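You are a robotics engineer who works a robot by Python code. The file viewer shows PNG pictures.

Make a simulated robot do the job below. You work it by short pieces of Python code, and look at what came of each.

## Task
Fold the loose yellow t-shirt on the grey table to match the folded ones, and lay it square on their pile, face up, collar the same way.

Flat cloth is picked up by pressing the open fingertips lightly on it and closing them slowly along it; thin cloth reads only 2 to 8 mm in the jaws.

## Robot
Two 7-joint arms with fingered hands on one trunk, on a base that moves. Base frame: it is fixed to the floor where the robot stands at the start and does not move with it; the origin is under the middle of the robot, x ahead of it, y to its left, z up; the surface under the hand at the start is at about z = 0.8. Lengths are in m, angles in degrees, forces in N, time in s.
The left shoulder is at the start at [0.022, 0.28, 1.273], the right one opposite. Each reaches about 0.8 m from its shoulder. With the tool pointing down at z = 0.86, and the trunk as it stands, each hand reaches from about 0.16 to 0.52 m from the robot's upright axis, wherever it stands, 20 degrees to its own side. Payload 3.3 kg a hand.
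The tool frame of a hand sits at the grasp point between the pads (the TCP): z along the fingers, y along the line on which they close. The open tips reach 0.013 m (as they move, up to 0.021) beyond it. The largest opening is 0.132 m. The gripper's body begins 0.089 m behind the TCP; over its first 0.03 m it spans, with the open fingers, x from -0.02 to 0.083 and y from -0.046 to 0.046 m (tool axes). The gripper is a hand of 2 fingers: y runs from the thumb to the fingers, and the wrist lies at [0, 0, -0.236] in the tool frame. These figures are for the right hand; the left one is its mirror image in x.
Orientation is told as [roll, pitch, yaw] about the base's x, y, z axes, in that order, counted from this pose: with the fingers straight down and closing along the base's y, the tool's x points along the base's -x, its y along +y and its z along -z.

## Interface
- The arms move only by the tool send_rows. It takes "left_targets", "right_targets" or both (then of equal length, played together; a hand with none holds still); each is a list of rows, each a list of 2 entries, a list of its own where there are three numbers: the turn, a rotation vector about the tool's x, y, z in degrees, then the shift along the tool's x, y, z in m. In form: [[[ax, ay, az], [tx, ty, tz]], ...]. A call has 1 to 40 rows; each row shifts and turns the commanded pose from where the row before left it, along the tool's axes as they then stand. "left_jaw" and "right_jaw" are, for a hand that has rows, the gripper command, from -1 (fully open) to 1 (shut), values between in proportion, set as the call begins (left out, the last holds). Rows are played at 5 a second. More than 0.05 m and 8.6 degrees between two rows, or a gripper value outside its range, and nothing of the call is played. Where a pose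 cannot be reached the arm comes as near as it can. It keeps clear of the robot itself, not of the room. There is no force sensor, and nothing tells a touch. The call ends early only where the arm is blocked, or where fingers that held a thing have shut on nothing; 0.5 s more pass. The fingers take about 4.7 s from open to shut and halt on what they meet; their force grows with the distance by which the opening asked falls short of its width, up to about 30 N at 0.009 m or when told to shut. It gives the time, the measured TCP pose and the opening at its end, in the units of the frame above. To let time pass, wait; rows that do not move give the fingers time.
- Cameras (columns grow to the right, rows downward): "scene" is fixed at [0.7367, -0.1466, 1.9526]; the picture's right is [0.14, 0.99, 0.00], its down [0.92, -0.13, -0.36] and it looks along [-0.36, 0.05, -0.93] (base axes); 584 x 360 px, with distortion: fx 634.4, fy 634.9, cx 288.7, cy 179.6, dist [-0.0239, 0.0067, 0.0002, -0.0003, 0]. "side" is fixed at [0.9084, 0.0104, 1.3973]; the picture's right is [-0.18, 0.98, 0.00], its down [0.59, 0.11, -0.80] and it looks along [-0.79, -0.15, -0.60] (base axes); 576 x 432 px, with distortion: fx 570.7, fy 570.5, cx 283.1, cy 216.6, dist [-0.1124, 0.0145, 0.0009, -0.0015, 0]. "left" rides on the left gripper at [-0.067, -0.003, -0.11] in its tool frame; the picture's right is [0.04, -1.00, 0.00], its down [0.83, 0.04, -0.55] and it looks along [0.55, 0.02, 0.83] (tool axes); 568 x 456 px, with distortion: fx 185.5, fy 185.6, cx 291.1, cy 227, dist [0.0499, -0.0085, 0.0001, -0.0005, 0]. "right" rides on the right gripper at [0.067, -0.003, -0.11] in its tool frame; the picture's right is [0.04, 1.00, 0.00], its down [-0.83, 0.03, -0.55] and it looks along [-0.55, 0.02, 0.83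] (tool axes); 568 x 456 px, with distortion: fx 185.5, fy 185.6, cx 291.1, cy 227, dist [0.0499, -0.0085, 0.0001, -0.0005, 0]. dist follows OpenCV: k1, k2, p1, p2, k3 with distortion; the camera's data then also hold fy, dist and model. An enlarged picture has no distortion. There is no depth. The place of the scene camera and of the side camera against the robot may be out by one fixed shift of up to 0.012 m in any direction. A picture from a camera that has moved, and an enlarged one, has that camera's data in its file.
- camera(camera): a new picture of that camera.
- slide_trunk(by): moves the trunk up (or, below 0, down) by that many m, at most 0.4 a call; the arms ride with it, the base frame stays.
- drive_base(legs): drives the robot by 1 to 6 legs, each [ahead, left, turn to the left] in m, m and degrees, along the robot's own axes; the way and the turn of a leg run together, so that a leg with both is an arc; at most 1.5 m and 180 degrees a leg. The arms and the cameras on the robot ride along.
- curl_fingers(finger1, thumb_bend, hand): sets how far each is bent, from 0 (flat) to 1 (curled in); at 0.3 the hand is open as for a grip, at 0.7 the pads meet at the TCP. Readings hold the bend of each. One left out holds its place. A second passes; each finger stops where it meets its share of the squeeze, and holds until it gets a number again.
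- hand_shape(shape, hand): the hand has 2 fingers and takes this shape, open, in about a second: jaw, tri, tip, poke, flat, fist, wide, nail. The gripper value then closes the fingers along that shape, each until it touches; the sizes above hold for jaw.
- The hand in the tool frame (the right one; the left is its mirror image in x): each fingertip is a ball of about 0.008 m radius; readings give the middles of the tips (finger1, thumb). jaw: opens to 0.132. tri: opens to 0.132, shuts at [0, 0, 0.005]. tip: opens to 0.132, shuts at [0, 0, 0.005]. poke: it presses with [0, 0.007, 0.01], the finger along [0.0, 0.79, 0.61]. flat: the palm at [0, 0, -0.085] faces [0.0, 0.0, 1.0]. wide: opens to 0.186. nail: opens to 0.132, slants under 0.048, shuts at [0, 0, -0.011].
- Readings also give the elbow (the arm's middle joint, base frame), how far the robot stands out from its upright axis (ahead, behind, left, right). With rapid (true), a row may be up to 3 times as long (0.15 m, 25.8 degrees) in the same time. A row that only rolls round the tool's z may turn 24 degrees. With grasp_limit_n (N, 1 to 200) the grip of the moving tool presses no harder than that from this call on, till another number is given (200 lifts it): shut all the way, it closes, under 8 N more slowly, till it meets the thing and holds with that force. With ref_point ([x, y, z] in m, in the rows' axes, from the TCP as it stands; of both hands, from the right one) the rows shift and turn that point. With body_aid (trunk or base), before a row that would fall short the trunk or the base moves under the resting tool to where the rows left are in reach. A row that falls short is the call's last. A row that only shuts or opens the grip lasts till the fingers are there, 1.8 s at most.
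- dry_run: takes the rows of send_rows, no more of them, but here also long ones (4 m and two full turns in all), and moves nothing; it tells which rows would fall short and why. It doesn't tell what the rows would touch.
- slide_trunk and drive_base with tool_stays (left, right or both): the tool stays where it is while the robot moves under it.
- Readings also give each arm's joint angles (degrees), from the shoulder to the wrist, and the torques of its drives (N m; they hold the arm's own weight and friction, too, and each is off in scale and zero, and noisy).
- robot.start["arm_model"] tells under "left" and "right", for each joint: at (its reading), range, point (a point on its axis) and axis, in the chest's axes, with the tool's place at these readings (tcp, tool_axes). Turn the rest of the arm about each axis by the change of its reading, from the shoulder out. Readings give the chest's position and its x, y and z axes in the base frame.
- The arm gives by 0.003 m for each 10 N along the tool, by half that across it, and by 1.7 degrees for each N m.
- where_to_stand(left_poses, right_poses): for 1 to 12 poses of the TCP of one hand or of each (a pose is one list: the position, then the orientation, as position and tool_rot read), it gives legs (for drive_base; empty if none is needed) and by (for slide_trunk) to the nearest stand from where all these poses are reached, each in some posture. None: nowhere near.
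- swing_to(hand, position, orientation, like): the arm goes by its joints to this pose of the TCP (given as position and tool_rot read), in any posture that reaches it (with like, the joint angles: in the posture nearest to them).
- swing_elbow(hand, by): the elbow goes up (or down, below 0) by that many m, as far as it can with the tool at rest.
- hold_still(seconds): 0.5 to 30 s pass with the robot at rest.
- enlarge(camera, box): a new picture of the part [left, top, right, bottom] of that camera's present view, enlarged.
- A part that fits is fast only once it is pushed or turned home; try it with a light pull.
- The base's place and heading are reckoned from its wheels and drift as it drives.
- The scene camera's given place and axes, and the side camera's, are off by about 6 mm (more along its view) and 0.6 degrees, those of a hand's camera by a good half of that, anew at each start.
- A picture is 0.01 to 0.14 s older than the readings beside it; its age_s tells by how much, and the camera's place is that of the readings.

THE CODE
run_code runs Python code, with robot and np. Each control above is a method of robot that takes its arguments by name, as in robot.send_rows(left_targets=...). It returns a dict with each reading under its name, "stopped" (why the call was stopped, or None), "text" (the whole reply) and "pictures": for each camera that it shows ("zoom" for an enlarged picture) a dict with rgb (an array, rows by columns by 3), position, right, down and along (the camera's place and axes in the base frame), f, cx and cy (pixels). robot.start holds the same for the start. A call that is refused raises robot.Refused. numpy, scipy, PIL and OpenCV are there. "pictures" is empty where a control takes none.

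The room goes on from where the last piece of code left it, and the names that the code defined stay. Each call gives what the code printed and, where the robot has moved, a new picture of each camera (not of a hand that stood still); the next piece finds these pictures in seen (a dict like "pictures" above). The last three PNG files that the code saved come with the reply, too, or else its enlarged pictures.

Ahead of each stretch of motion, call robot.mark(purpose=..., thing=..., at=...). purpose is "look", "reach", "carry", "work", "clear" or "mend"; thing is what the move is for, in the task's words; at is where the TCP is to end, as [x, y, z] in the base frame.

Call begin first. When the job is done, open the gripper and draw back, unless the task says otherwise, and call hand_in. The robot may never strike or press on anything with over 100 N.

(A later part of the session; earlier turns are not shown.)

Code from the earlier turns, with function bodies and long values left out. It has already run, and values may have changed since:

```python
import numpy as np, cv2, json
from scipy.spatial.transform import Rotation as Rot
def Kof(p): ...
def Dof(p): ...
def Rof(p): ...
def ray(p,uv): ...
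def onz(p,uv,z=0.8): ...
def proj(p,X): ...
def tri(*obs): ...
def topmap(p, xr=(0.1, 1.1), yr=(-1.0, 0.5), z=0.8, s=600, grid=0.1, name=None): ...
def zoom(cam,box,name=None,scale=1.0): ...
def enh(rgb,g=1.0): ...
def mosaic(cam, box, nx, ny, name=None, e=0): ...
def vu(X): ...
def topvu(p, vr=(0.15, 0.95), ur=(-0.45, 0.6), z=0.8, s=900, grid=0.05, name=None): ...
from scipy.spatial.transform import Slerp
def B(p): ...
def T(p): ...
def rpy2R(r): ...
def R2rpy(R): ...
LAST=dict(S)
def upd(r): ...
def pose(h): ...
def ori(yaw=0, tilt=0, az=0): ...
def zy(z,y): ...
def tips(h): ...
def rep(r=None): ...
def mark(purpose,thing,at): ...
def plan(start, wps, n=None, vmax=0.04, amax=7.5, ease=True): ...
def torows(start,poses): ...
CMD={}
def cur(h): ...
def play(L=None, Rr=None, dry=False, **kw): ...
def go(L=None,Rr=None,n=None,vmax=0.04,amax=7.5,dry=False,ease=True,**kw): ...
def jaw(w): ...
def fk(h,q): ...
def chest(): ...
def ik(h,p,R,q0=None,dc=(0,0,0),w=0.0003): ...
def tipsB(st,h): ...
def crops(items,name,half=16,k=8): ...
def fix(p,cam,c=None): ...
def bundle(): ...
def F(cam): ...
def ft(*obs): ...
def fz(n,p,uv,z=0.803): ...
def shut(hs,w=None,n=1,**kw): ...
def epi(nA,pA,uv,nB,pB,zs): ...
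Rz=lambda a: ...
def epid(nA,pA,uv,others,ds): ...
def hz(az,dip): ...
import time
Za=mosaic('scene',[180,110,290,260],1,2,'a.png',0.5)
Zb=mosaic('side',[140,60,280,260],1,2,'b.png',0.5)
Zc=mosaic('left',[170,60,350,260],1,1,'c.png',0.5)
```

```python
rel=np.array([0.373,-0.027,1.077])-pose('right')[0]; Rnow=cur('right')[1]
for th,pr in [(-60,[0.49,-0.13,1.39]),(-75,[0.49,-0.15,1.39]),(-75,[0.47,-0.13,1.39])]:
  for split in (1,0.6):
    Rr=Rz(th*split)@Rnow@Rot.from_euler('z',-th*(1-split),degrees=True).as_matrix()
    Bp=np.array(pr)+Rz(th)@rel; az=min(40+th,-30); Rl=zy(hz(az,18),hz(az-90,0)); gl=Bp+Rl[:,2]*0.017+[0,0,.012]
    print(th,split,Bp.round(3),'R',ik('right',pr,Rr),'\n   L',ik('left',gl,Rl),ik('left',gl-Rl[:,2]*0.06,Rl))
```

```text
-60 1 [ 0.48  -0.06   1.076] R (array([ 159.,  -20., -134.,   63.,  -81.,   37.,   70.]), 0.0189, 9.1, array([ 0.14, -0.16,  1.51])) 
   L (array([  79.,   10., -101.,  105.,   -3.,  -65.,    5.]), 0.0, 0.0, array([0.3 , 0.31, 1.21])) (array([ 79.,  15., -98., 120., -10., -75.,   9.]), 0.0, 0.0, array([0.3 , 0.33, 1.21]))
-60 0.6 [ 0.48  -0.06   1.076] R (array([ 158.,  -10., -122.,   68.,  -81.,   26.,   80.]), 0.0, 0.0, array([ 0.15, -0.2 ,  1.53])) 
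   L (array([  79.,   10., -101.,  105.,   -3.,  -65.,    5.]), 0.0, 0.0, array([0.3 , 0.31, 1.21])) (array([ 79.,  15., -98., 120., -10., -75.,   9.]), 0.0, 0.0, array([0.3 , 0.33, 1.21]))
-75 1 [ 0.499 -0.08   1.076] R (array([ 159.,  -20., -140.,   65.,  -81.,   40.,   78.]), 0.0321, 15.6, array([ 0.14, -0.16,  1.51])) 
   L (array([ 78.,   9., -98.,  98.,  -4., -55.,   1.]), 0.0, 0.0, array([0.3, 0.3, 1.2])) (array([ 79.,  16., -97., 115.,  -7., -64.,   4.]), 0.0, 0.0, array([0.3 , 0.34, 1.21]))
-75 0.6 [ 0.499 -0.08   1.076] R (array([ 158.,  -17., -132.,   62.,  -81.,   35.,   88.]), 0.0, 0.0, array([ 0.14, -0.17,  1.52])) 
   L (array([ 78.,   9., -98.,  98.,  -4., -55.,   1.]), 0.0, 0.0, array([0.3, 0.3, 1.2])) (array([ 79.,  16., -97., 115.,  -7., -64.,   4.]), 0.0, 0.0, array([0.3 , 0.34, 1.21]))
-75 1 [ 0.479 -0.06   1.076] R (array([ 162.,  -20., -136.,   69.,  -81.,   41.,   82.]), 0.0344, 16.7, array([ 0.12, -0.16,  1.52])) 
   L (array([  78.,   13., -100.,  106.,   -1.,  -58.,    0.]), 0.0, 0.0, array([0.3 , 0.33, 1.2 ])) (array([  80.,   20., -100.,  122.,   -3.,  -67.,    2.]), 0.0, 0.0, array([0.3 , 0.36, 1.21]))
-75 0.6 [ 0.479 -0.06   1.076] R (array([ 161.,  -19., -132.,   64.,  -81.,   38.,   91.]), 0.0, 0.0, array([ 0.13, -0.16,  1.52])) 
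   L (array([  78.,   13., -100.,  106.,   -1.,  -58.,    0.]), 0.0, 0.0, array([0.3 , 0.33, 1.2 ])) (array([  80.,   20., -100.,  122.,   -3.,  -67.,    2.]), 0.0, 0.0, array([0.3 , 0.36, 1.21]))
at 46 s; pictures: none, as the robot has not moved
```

```python
th=-72; pr5=np.array([0.48,-0.13,1.39]); Rr5=Rz(th*0.45)@Rnow@Rot.from_euler('z',-th*0.55,degrees=True).as_matrix()
Bp=pr5+Rz(th)@rel; Rl5=zy(hz(-35,18),hz(-125,0)); gl=Bp+Rl5[:,2]*0.017+[0,0,.012]
mark('reach','other hem corner of the t-shirt',gl)
r=go(L=[(gl-Rl5[:,2]*0.09,Rl5)],Rr=[(pr5,Rr5)],amax=4.5,dry=True)
if 'short' not in r['text'] or 'no row' in r['text'].lower() or 'none' in r['text'].lower(): print('ok')
```

```text
dry 17 every row is in reach
left fingertips at the last pose, as now bent (base frame): [[0.364, -0.209, 1.109], [0.413, -0.179, 1.109]]
right fingertips at the last pose, as now bent (base frame): [[0.409, -0.299, 1.388], [0.399, -0.31, 1.386]]
ok
at 46 s; pictures: scene, side
```

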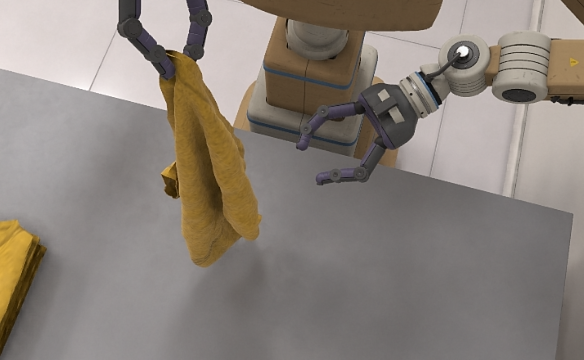

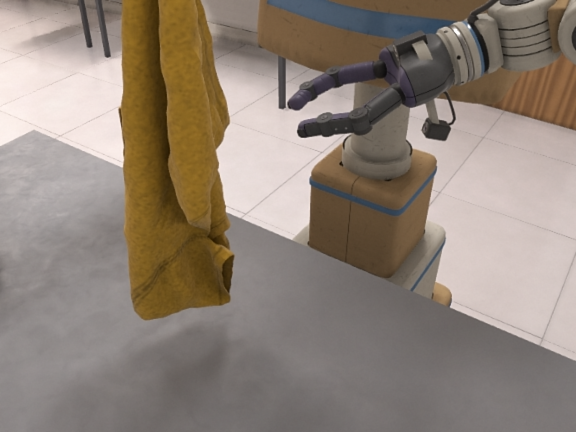

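```python
r=go(L=[(gl-Rl5[:,2]*0.09,Rl5)],Rr=[(pr5,Rr5)],amax=4.5); rep(r)
time.sleep(2.8)
Za=mosaic('scene',[110,110,290,260],1,1,'a.png',0.5)
Zb=mosaic('side',[20,40,260,260],1,1,'b.png',0.5)
Zc=mosaic('left',[170,60,390,260],1,1,'c.png',0.5)
```

```text
left rows 17 err [ 0.0008 -0.0006  0.    ] 0.2 w 0.0398
right rows 17 err [0.0074 0.0129 0.0008] 7.8 w 0.0
left vuz [ 0.4291 -0.0208  1.111 ] z [ 0.78 -0.55 -0.31] y [-0.57 -0.82  0.  ] w 0.0398 q [78.1, 23.5, -98.1, 128.9, -1.7, -71.2, -1.3] elb [0.29 0.37 1.21]
right vuz [ 0.4874 -0.1171  1.3908] z [ 0.76 -0.13 -0.64] y [0.27 0.95 0.13] w 0.0 q [159.3, -1.2, -115.5, 79.5, -75.8, 21.6, 94.1] elb [ 0.14 -0.25  1.54]
t 49.9 base [ 0.002  -0.0004] 0.1 chest [6.000e-03 1.000e-03 1.272e+00] [0.51, 0.3, 0.43, 0.34]
at 52 s; pictures: scene, right, left, side, a.png, b.png, c.png
```

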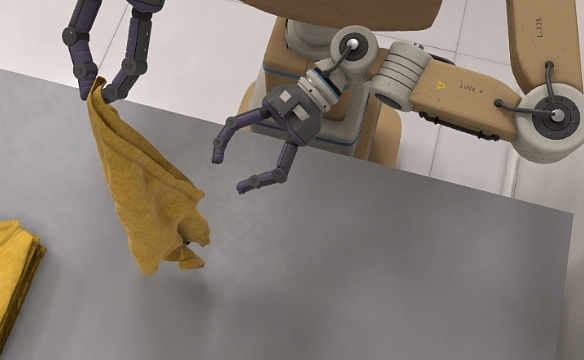

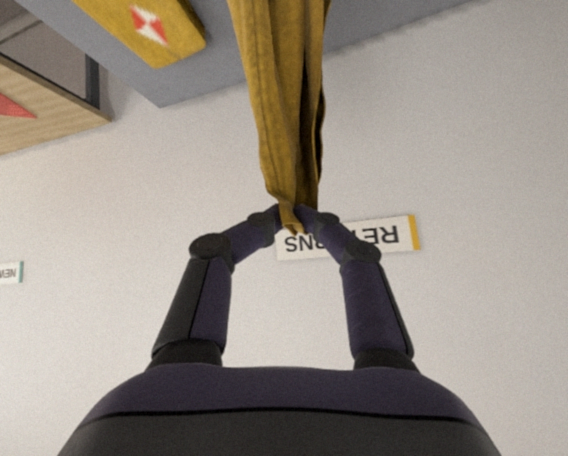

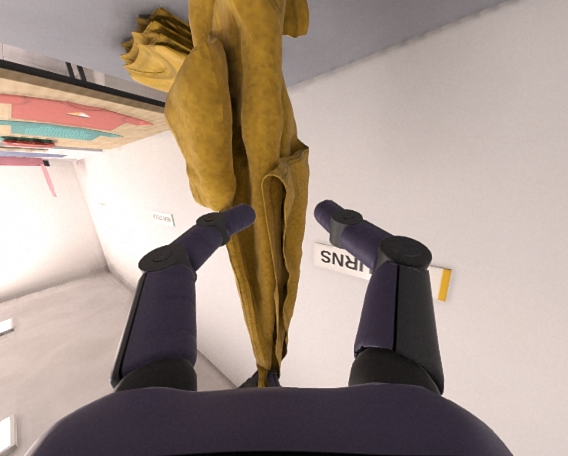

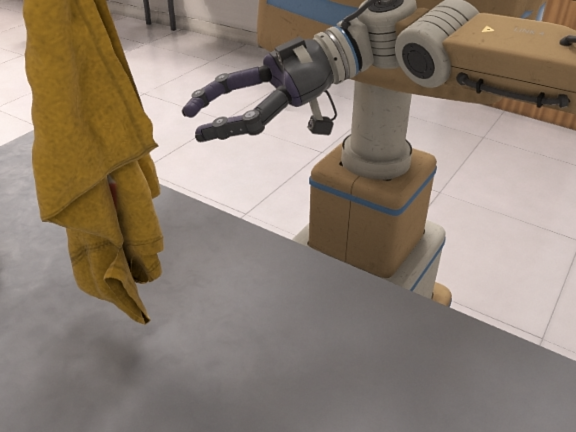

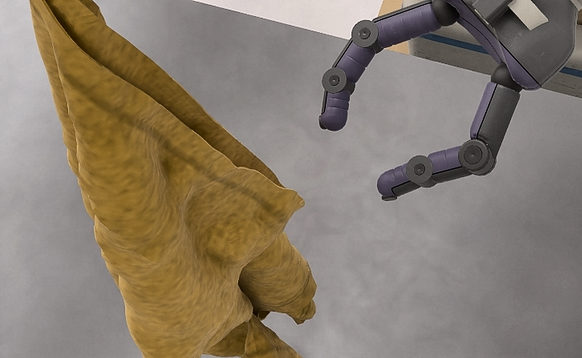

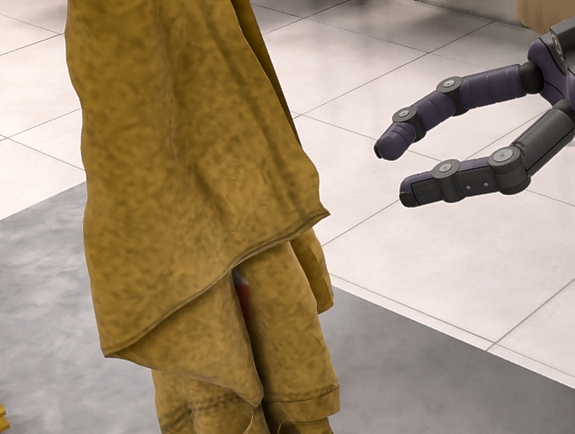

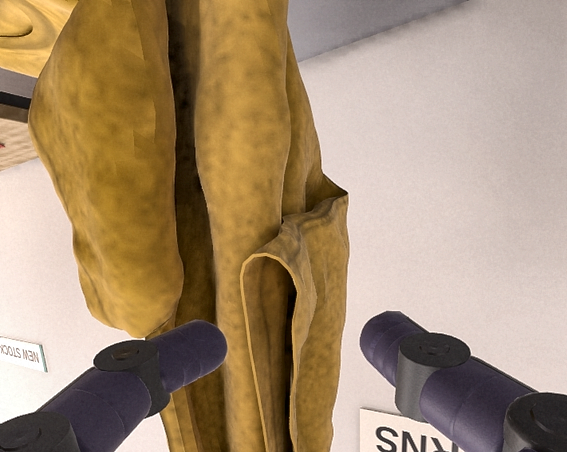

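```python
print('B',ft(('scene',Za,(303,203)),('side',Zb,(329,213)),('left',Zc,(272,253))))
print('B+',ft(('scene',Za,(240,268)),('side',Zb,(235,262)),('left',Zc,(330,200))))
print('hem up',ft(('scene',Za,(265,172)),('side',Zb,(298,145))))
print('low',ft(('side',Zb,(105,356)),('left',Zc,(347,193))))
print(pose('left'),tips('left'))
Za=mosaic('scene',[160,160,230,240],1,1,'a.png',0.5)
Zb=mosaic('side',[100,90,180,190],1,1,'b.png',0.5)
Zc=mosaic('left',[240,130,330,230],1,1,'c.png',0.5)
```

```text
B (array([ 0.4636, -0.056 ,  1.0813]), [0.0043, 0.002, 0.0031])
B+ (array([ 0.5168, -0.0764,  1.0638]), [0.0056, 0.0064, 0.011])
hem up (array([ 0.4671, -0.07  ,  1.1242]), [0.0006, 0.0006])
low (array([ 0.5954, -0.1025,  1.0429]), [0.001, 0.001])
(array([ 0.42909361, -0.02082668,  1.111     ]), array([[ 0.25132557, -0.57473049,  0.77879414],
       [-0.17402608, -0.81833997, -0.54775416],
       [ 0.95212939,  0.00213414, -0.30568786]])) [array([ 0.4164448 , -0.04689523,  1.10978416]), array([ 4.49107652e-01, -6.71906664e-04,  1.10919081e+00])]
at 52 s; pictures: a.png, b.png, c.png
```

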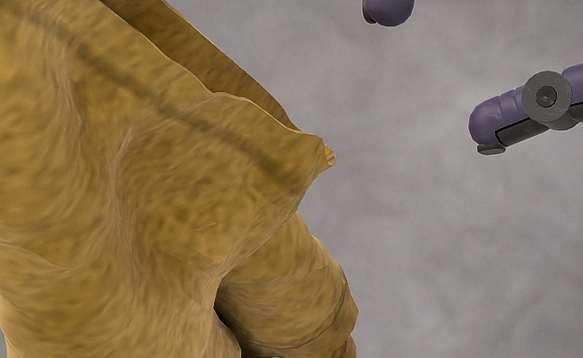

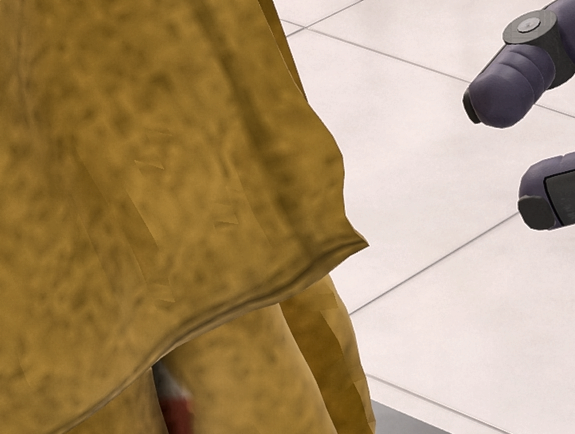

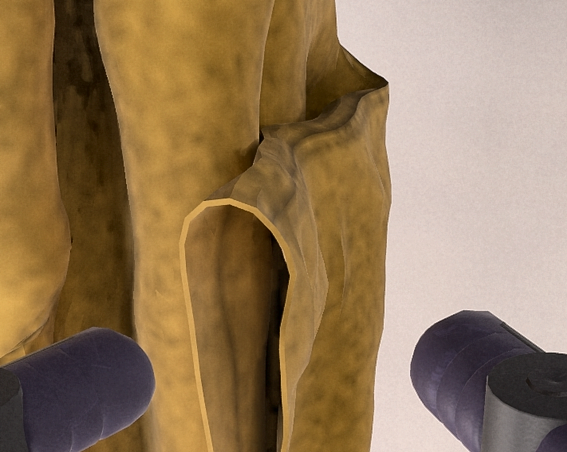

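```python
Rl6=zy(hz(-31,18),hz(-121,0)); gl=np.array([0.478,-0.065,1.092])
mark('reach','other hem corner of the t-shirt',gl)
r=go(L=[(gl-Rl6[:,2]*0.035,Rl6),(gl,Rl6)],vmax=0.02)
r=shut(['left'],n=1); rep(r)
Zb=mosaic('side',[80,70,220,190],1,1,'b.png',0.5)
Zc=mosaic('left',[220,130,350,260],1,1,'c.png',0.5)
```

```text
left rows 6 err [ 0.0016 -0.     -0.0006] 0.3 w 0.0398
left rows 1 err [ 0.0015  0.0001 -0.0004] 0.4 w 0.0
left vuz [ 0.4795 -0.0649  1.0916] z [ 0.82 -0.49 -0.3 ] y [-0.52 -0.86 -0.  ] w 0.0 q [77.2, 12.6, -98.9, 110.9, 0.3, -68.1, -0.8] elb [0.3  0.32 1.2 ]
right vuz [ 0.4873 -0.1174  1.3907] z [ 0.76 -0.13 -0.64] y [0.27 0.95 0.13] w 0.0 q [159.3, -1.2, -115.4, 79.5, -75.8, 21.6, 94.1] elb [ 0.14 -0.25  1.54]
t 56.0 base [ 0.002  -0.0004] 0.1 chest [0.007 0.    1.272] [0.51, 0.3, 0.37, 0.34]
at 56 s; pictures: scene, left, side, b.png, c.png
```

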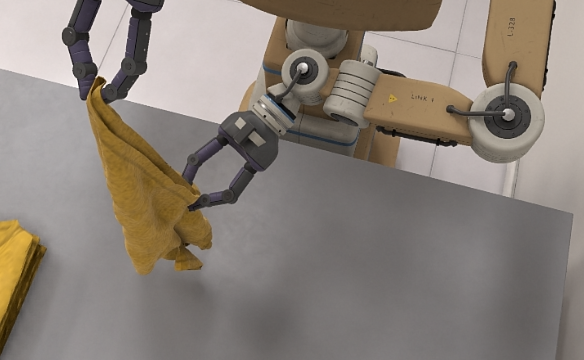

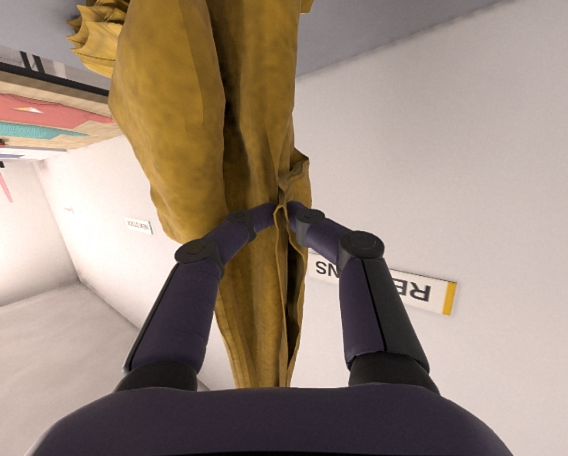

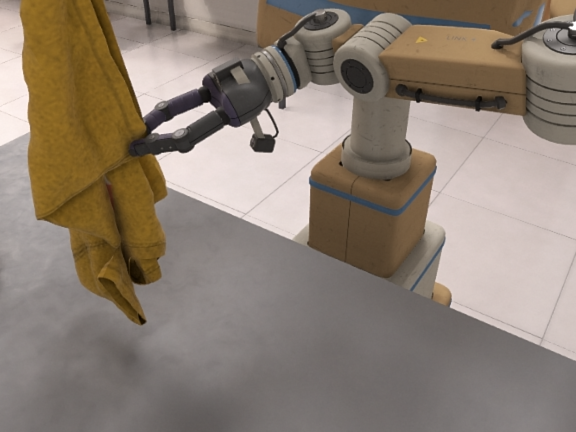

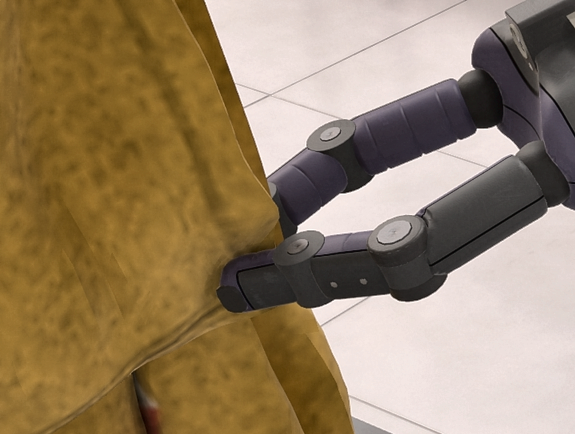

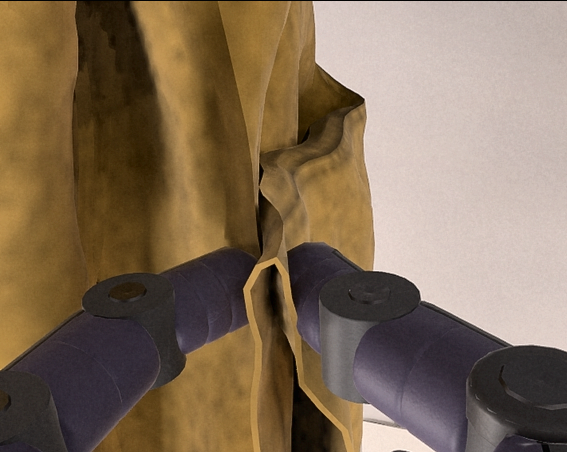

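```python
pl=np.array([0.47,0.149,1.32]); pr=np.array([0.47,-0.149,1.32]); Rl=ori(90,42,-25); Rr=ori(90,42,25)
print(ik('left',pl,Rl),ik('right',pr,Rr))
mark('work','loose yellow t-shirt: spread it by its hem corners',pl)
Ls=plan(cur('left'),[([0.475,0.07,1.18],Slerp([0,1],Rot.from_matrix([cur('left')[1],Rl]))(0.5).as_matrix()),(pl,Rl)],n=18)
Rs=plan(cur('right'),[(pr,Rr)],n=18)
print([round(float(np.linalg.norm(a[0]-b[0])),3) for a,b in zip(Ls,Rs)])
r=play(Ls,Rs); rep(r)
time.sleep(2.5)
Zb=mosaic('side',[40,2,400,400],2,2,'b.png',0.5)
```

```text
(array([140.,  30., -95.,  99., -73.,  15., -12.]), 0.0, 0.0, array([0.19, 0.4 , 1.47])) (array([ 159.,   26., -126.,  104.,  -45.,   24.,   -3.]), 0.0, 0.0, array([ 0.14, -0.38,  1.52]))
[0.301, 0.295, 0.288, 0.283, 0.278, 0.274, 0.271, 0.27, 0.268, 0.268, 0.269, 0.271, 0.273, 0.278, 0.283, 0.29, 0.295, 0.298]
left rows 18 err [ 0.0008 -0.0004 -0.0007] 0.4 w 0.0
right rows 18 err [-0.0001 -0.0002  0.0009] 0.3 w 0.0
left vuz [0.4708 0.1486 1.3193] z [ 0.61 -0.28 -0.74] y [-0.79 -0.1  -0.61] w 0.0 q [142.1, 30.3, -96.9, 100.6, -71.2, 15.1, -10.8] elb [0.19 0.4  1.48]
right vuz [ 0.4699 -0.1492  1.3209] z [ 0.6   0.28 -0.75] y [-0.79  0.1  -0.6 ] w 0.0 q [154.6, 28.4, -116.3, 103.2, -54.9, 22.2, -5.6] elb [ 0.15 -0.4   1.51]
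t 60.9 base [ 0.002  -0.0004] 0.1 chest [0.006 0.    1.273] [0.49, 0.3, 0.46, 0.47]
at 61 s; pictures: scene, right, left, side, b.png
```

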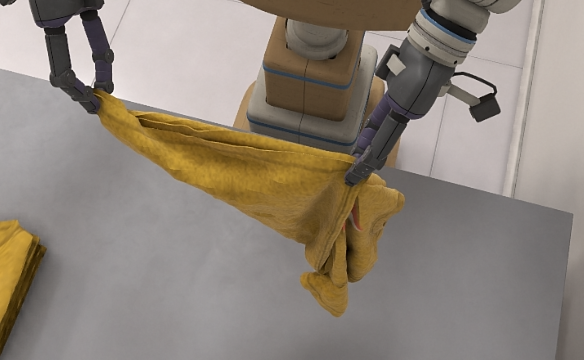

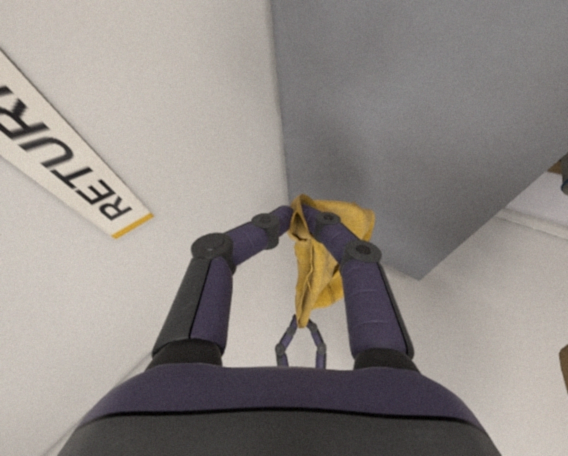

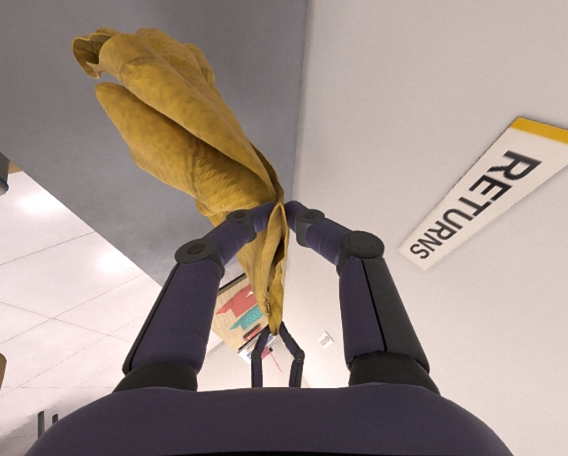

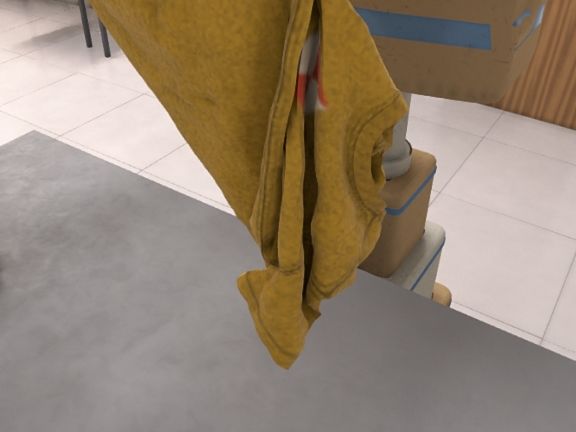

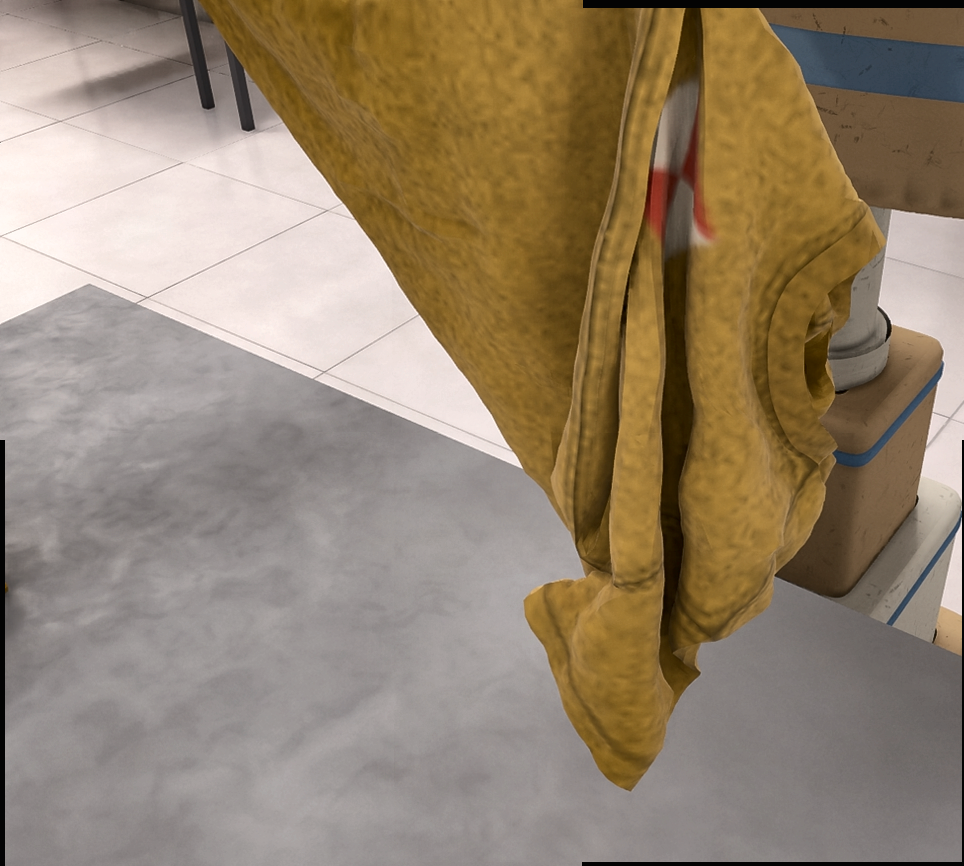

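```python
Zc=mosaic('left',[230,150,330,250],1,1,'a.png',0.5)
Za=mosaic('scene',[290,130,420,325],1,2,'b.png',0.5)
Zr_=mosaic('right',[260,180,390,340],1,2,'c.png',0.5)
```

```text
at 61 s; pictures: a.png, b.png, c.png
```

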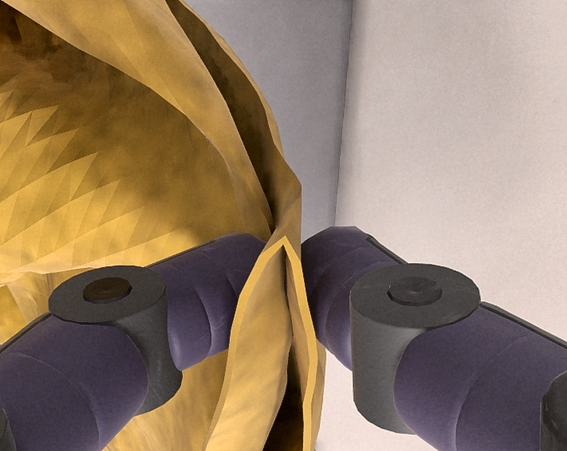

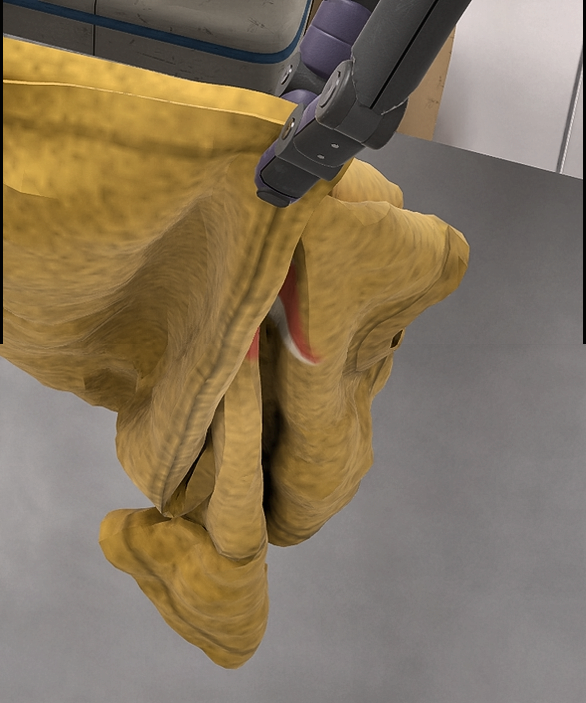

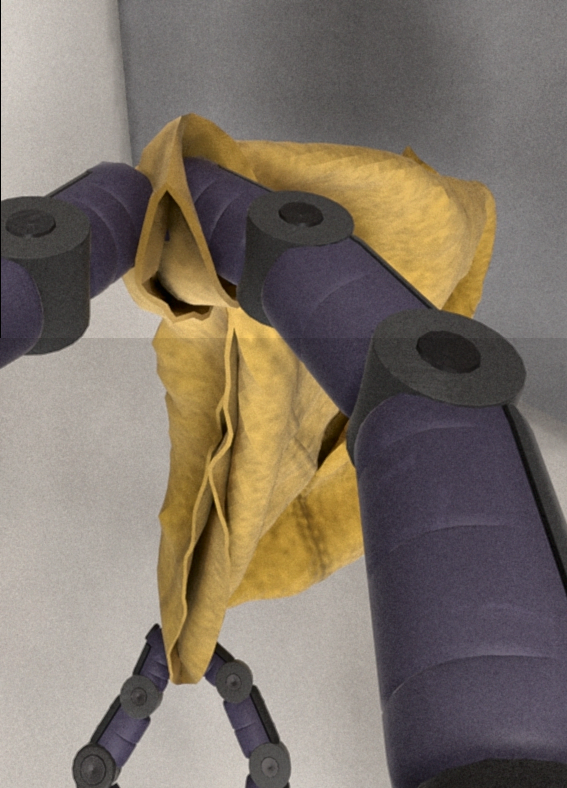

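```python
pl=cur('left')[0]+[0,0.012,0]
mark('mend','loose yellow t-shirt: free the fold caught with its corner',pl)
r=go(L=[(pl,cur('left')[1])],n=5,left_jaw=1.0,grasp_limit_n=1.5); rep(r); print(LAST['left_fingertips'])
Zc=mosaic('left',[230,150,330,250],1,1,'a.png',0.5)
```

```text
left rows 5 err [ 0.0005 -0.     -0.0008] 0.4 w 0.0
left vuz [0.4705 0.161  1.3192] z [ 0.61 -0.28 -0.74] y [-0.79 -0.1  -0.61] w 0.0 q [142.2, 32.3, -97.0, 101.3, -71.5, 15.4, -12.2] elb [0.18 0.41 1.48]
right vuz [ 0.4698 -0.149   1.3209] z [ 0.6   0.28 -0.75] y [-0.79  0.1  -0.6 ] w 0.0 q [154.6, 28.5, -116.3, 103.2, -54.9, 22.1, -5.6] elb [ 0.15 -0.4   1.51]
t 62.7 base [ 0.002  -0.0004] 0.1 chest [0.006 0.    1.273] [0.49, 0.3, 0.48, 0.47]
[[-0.0007, 0.0105, 0.0069], [-0.0002, -0.0068, 0.006]]
at 63 s; pictures: scene, left, side, a.png
```

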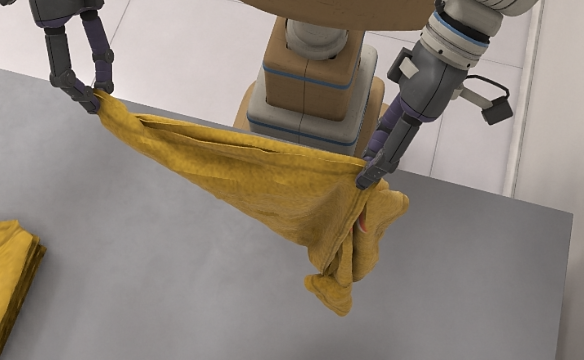

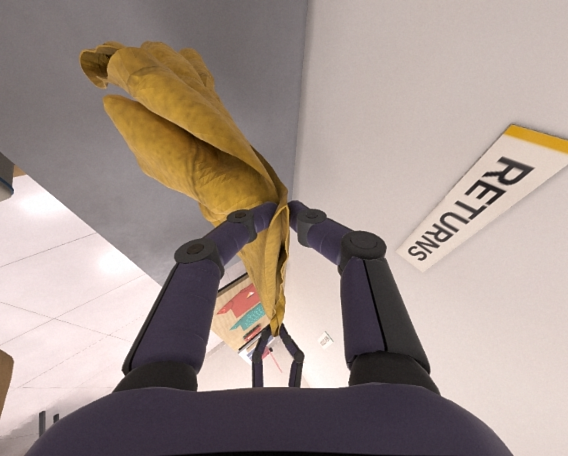

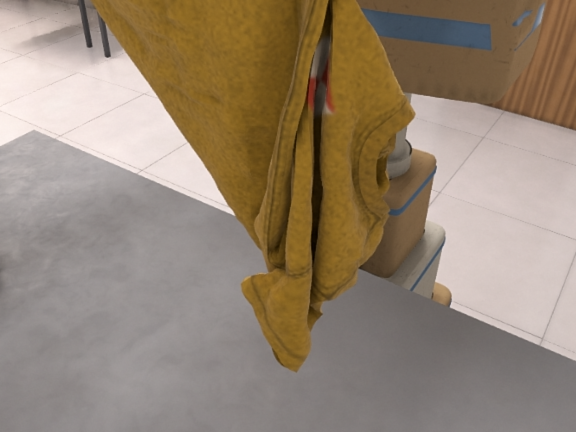

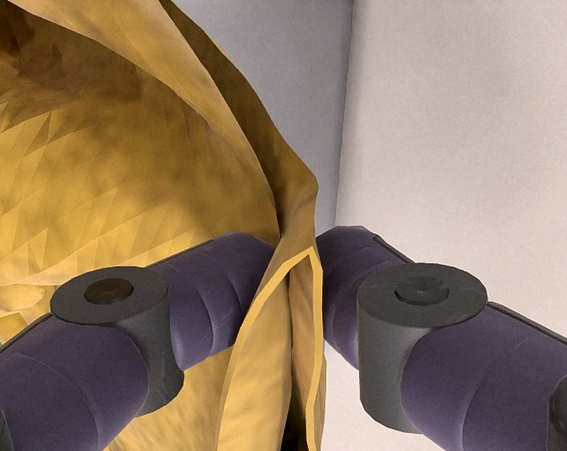

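```python
p0,R_=cur('left'); p1=p0+[0,-0.028,0]
path=[(p0+[0,-0.014,0],R_),(p1,R_)]
for dz in (0.05,-0.08,-0.08,0.06,0.06,-0.08,-0.08,0.06,0.06,0.0): path.append((p1+[0,0,dz],R_))
print([round(float(np.linalg.norm(a[0]-cur('right')[0])),3) for a in path])
mark('mend','loose yellow t-shirt: shake the caught fold out',p1)
r=play(L=path,rapid=True,left_jaw=1.0,grasp_limit_n=1.0); rep(r); print(LAST['left_fingertips'],LAST['right_fingertips'])
Zc=mosaic('left',[230,150,330,250],1,1,'a.png',0.5)
```

```text
[0.296, 0.282, 0.286, 0.293, 0.293, 0.288, 0.288, 0.293, 0.293, 0.288, 0.288, 0.282]
left rows 12 err [ 0.0016  0.0006 -0.001 ] 0.4 w 0.0
left vuz [0.4716 0.1336 1.319 ] z [ 0.61 -0.28 -0.74] y [-0.79 -0.1  -0.61] w 0.0 q [144.8, 27.4, -101.4, 100.1, -66.9, 16.5, -8.0] elb [0.18 0.39 1.49]
right vuz [ 0.4695 -0.1492  1.3204] z [ 0.6   0.28 -0.75] y [-0.79  0.1  -0.6 ] w 0.0 q [154.6, 28.4, -116.2, 103.2, -55.0, 22.2, -5.6] elb [ 0.15 -0.4   1.51]
t 66.8 base [ 0.002  -0.0004] 0.1 chest [0.006 0.    1.272] [0.49, 0.3, 0.45, 0.47]
[[-0.0007, 0.0105, 0.0069], [0.0002, -0.0071, 0.0063]] [[0.0, 0.0089, 0.0076], [0.0003, -0.0038, 0.0036]]
at 67 s; pictures: scene, left, side, a.png
```

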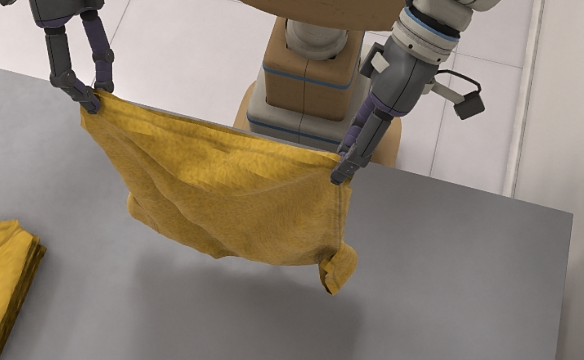

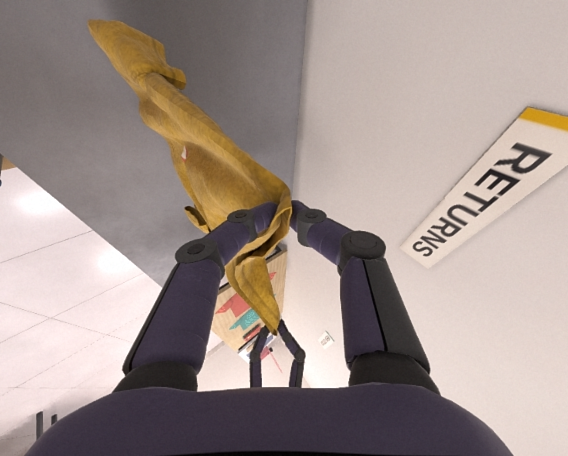

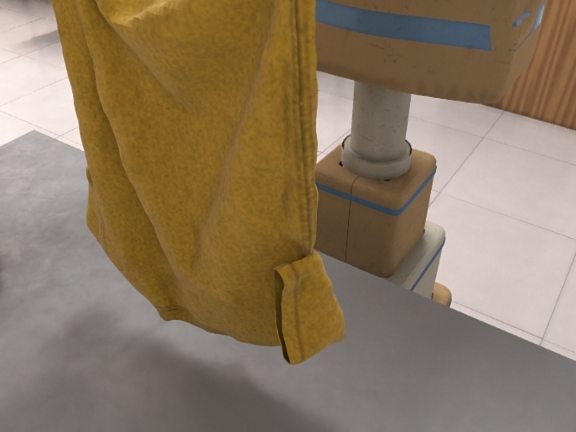

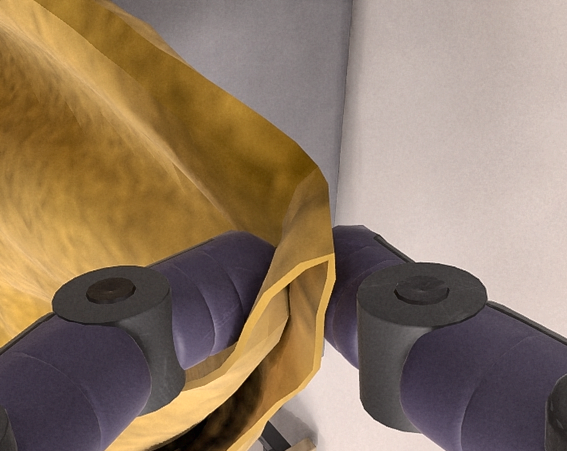

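```python
Rl=ori(90,50,-12); Rr=ori(90,50,12)
pl=np.array([0.58,0.154,1.30]); pr=np.array([0.58,-0.154,1.30])
print(ik('left',pl,Rl),ik('right',pr,Rr))
for uv in [(490,100),(400,90),(330,76)]:
    q=fix(seen['side'],'side'); d=T(ray(q,uv)); o=T(q['position']); print([ (o+d*(v-o[0])/d[0]).round(3) for v in (0.10,0.13)])
mark('work','loose yellow t-shirt: lay it flat, face down',pl)
r=go(L=[(pl,Rl)],Rr=[(pr,Rr)],vmax=0.015,left_jaw=1.0,right_jaw=1.0,grasp_limit_n=15); rep(r)
time.sleep(2.8)
Zb=mosaic('side',[2,2,400,430],2,2,'b.png',0.5)
```

```text
(array([ 137.,   20., -112.,   85.,  -58.,    3.,  -20.]), 0.0, 0.0, array([0.22, 0.36, 1.47])) (array([ 144.,   18., -124.,   88.,  -48.,    8.,  -14.]), 0.0, 0.0, array([ 0.21, -0.34,  1.49]))
[array([0.1  , 0.202, 1.068]), array([0.13 , 0.209, 1.081])]
[array([0.1  , 0.07 , 1.047]), array([0.13 , 0.082, 1.061])]
[array([ 0.1  , -0.049,  1.039]), array([ 0.13 , -0.032,  1.054])]
left rows 10 err [ 0.0006  0.0003 -0.0005] 0.2 w 0.0
right rows 10 err [ 0.0002  0.0002 -0.0004] 0.3 w 0.0
left vuz [0.5806 0.1543 1.2995] z [ 0.75 -0.16 -0.64] y [-0.66 -0.07 -0.75] w 0.0 q [137.4, 20.5, -111.1, 86.8, -59.1, 2.2, -19.4] elb [0.22 0.36 1.47]
right vuz [ 0.5802 -0.1538  1.2996] z [ 0.75  0.16 -0.65] y [-0.66  0.07 -0.75] w 0.0 q [143.8, 18.7, -122.2, 89.1, -50.5, 7.0, -14.4] elb [ 0.21 -0.35  1.49]
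t 70.2 base [ 0.002  -0.0004] 0.1 chest [0.007 0.    1.272] [0.6, 0.3, 0.43, 0.42]
at 71 s; pictures: scene, right, left, side, b.png
```

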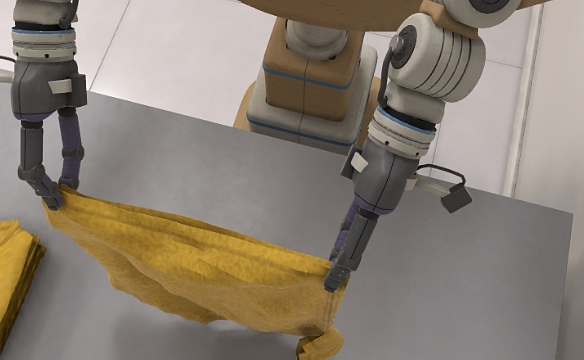

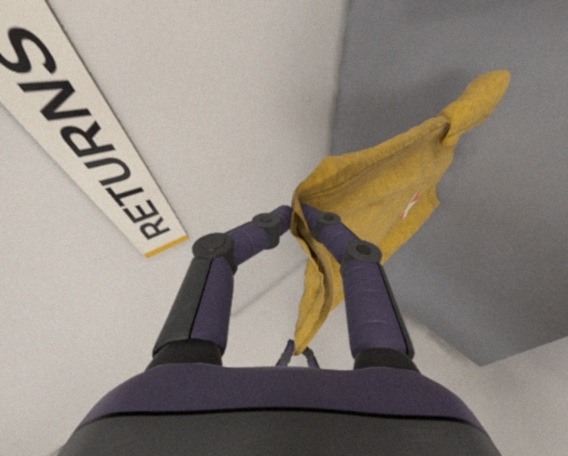

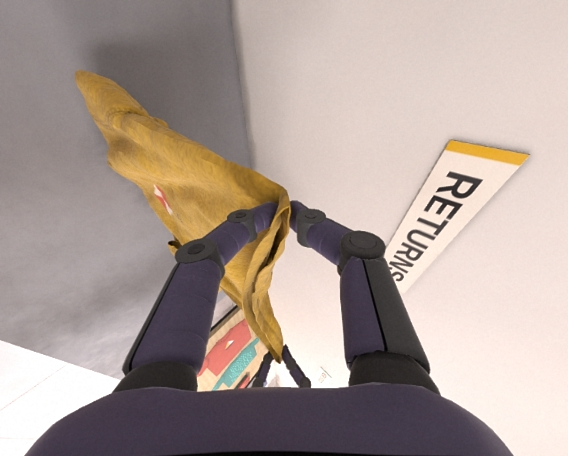

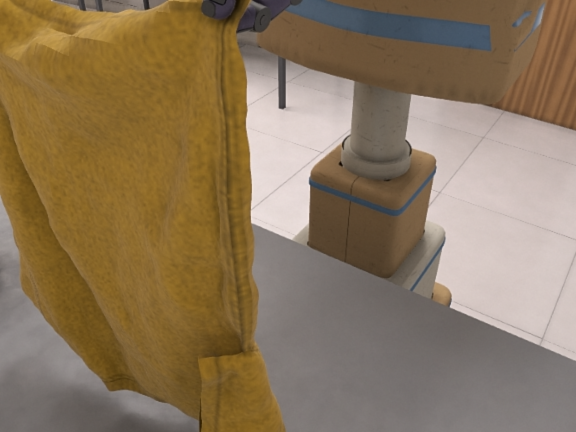

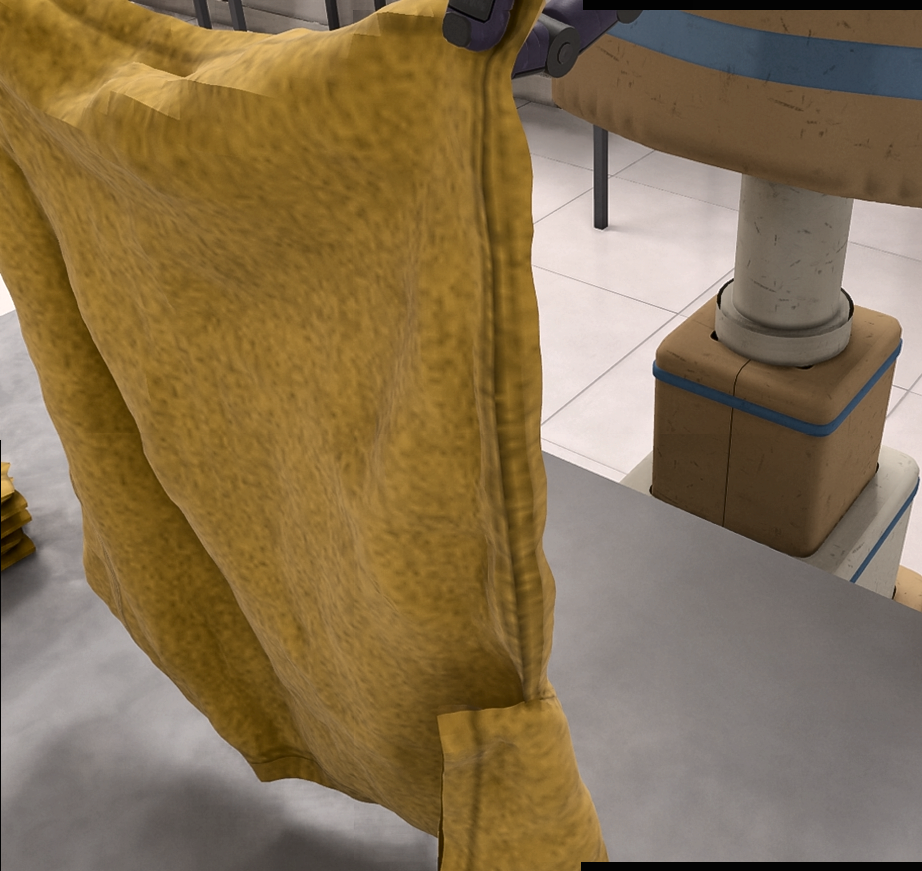

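```python
Zr_=mosaic('right',[370,50,530,240],1,2,'a.png',0.5)
Zl_=mosaic('left',[60,50,230,290],1,2,'b.png',0.5)
Za=mosaic('scene',[30,170,360,358],2,1,'c.png',0.5)
```

```text
at 71 s; pictures: a.png, b.png, c.png
```

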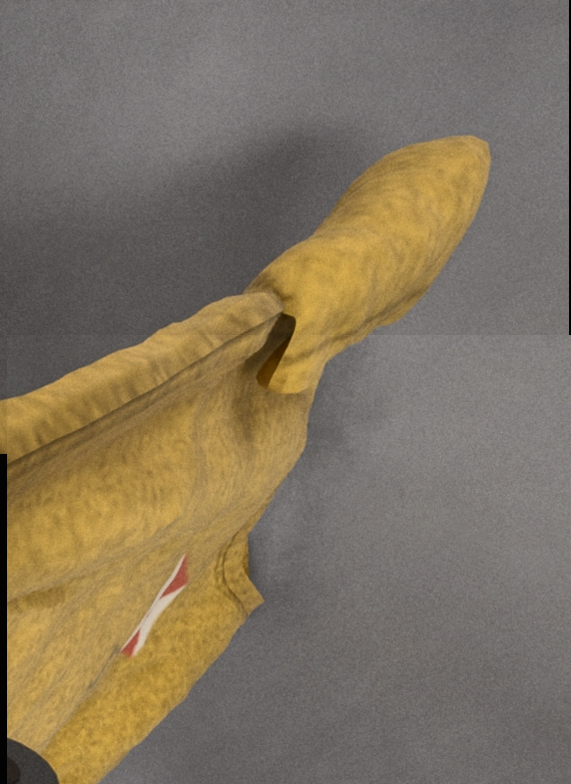

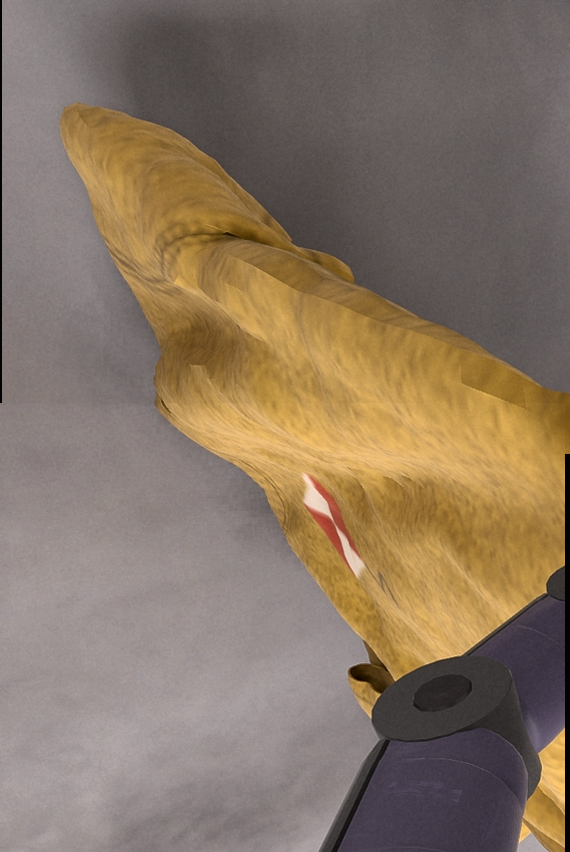

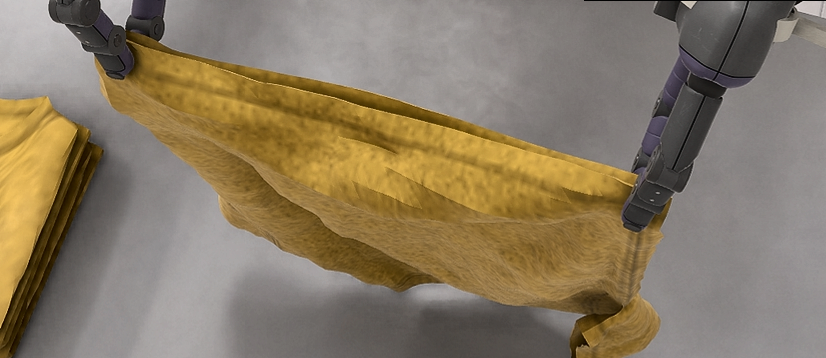

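```python
def drive(legs,**kw):
    r=upd(robot.drive_base(legs=legs,**kw)); CMD.clear(); rep(r); return r
mark('work','loose yellow t-shirt: lay it flat, face down',[0.64,0.144,1.30])
r=drive([[0.06,-0.01,0]])
HW=0.156
def pair(v,u,z,tilt,az=12,hw=None):
    hw=hw or HW
    return (np.array([v,u+hw,z]),ori(90,tilt,-az)),(np.array([v,u-hw,z]),ori(90,tilt,az))
way=[pair(0.78,-0.10,1.29,72,3),pair(0.765,-0.09,1.25,70,3),pair(0.70,0.02,1.18,62,5),pair(0.56,0.0,1.10,45,12),pair(0.42,-0.01,0.98,25,25),pair(0.31,-0.01,0.87,12,60),pair(0.257,-0.01,0.816,10,90)]
ql=qr=None
for a,b in way:
    x=ik('left',*a,ql);y=ik('right',*b,qr);ql,qr=x[0],y[0];print(a[0],x,'\n      ',y)
r=go(L=[w[0] for w in way],Rr=[w[1] for w in way],vmax=0.035,dry=True)
```

```text
left vuz [0.6401 0.1444 1.3007] z [ 0.75 -0.16 -0.64] y [-0.66 -0.07 -0.75] w 0.0 q [137.5, 20.6, -111.1, 86.7, -59.1, 2.3, -19.6] elb [0.28 0.35 1.47]
right vuz [ 0.6391 -0.1646  1.2999] z [ 0.75  0.16 -0.65] y [-0.66  0.07 -0.75] w 0.0 q [143.8, 18.8, -122.2, 89.2, -50.5, 7.0, -14.4] elb [ 0.27 -0.36  1.49]
t 73.2 base [ 0.0616 -0.0082] 0.1 chest [ 0.067 -0.009  1.272] [0.6, 0.29, 0.43, 0.42]
[0.78  0.056 1.29 ] (array([ 119.,   -9., -125.,   46.,  -40.,  -14.,  -27.]), 0.0, 0.0, array([0.34, 0.2 , 1.39])) 
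       (array([ 128.,   20., -136.,   72.,  -24.,  -15.,  -32.]), 0.0, 0.0, array([ 0.32, -0.37,  1.43]))
[0.765 0.066 1.25 ] (array([ 119.,   -5., -125.,   58.,  -41.,  -20.,  -22.]), 0.0, 0.0, array([0.34, 0.23, 1.39])) 
       (array([ 127.,   21., -136.,   79.,  -25.,  -20.,  -29.]), 0.0, 0.0, array([ 0.32, -0.37,  1.42]))
[0.7   0.176 1.18 ] (array([ 124.,   20., -129.,   93.,  -37.,  -27.,  -20.]), 0.0, 0.0, array([0.32, 0.35, 1.41])) 
       (array([ 125.,    9., -130.,   89.,  -41.,  -26.,  -10.]), 0.0, 0.0, array([ 0.33, -0.31,  1.42]))
[0.56  0.156 1.1  ] (array([ 129.,   23., -128.,  120.,  -46.,  -24.,    1.]), 0.0, 0.0, array([0.31, 0.36, 1.43])) 
       (array([ 130.,   19., -130.,  119.,  -46.,  -23.,    5.]), 0.0, 0.0, array([ 0.31, -0.36,  1.44]))
[0.42  0.146 0.98 ] (array([ 119.,   19., -131.,  133.,  -45.,  -23.,   13.]), 0.0, 0.0, array([0.34, 0.35, 1.39])) 
       (array([ 120.,   20., -133.,  134.,  -43.,  -24.,   13.]), 0.0, 0.0, array([ 0.34, -0.37,  1.4 ]))
[0.31  0.146 0.87 ] (array([ 100.,   16., -136.,  132.,  -40.,  -28.,   10.]), 0.0, 0.0, array([0.37, 0.34, 1.3 ])) 
       (array([ 100.,   17., -138.,  133.,  -38.,  -29.,   10.]), 0.0, 0.0, array([ 0.37, -0.35,  1.3 ]))
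[0.257 0.146 0.816] (array([  88.,   14., -139.,  128.,  -36.,  -32.,    6.]), 0.0, 0.0, array([0.37, 0.33, 1.24])) 
       (array([  89.,   15., -141.,  128.,  -35.,  -32.,    6.]), 0.0, 0.0, array([ 0.37, -0.34,  1.24]))
dry 29 every row is in reach
left fingertips at the last pose, as now bent (base frame): [[0.286, 0.034, 0.808], [0.301, 0.028, 0.809]]
right fingertips at the last pose, as now bent (base frame): [[0.161, -0.248, 0.808], [0.173, -0.254, 0.813]]
at 74 s; pictures: scene, right, left, side
```

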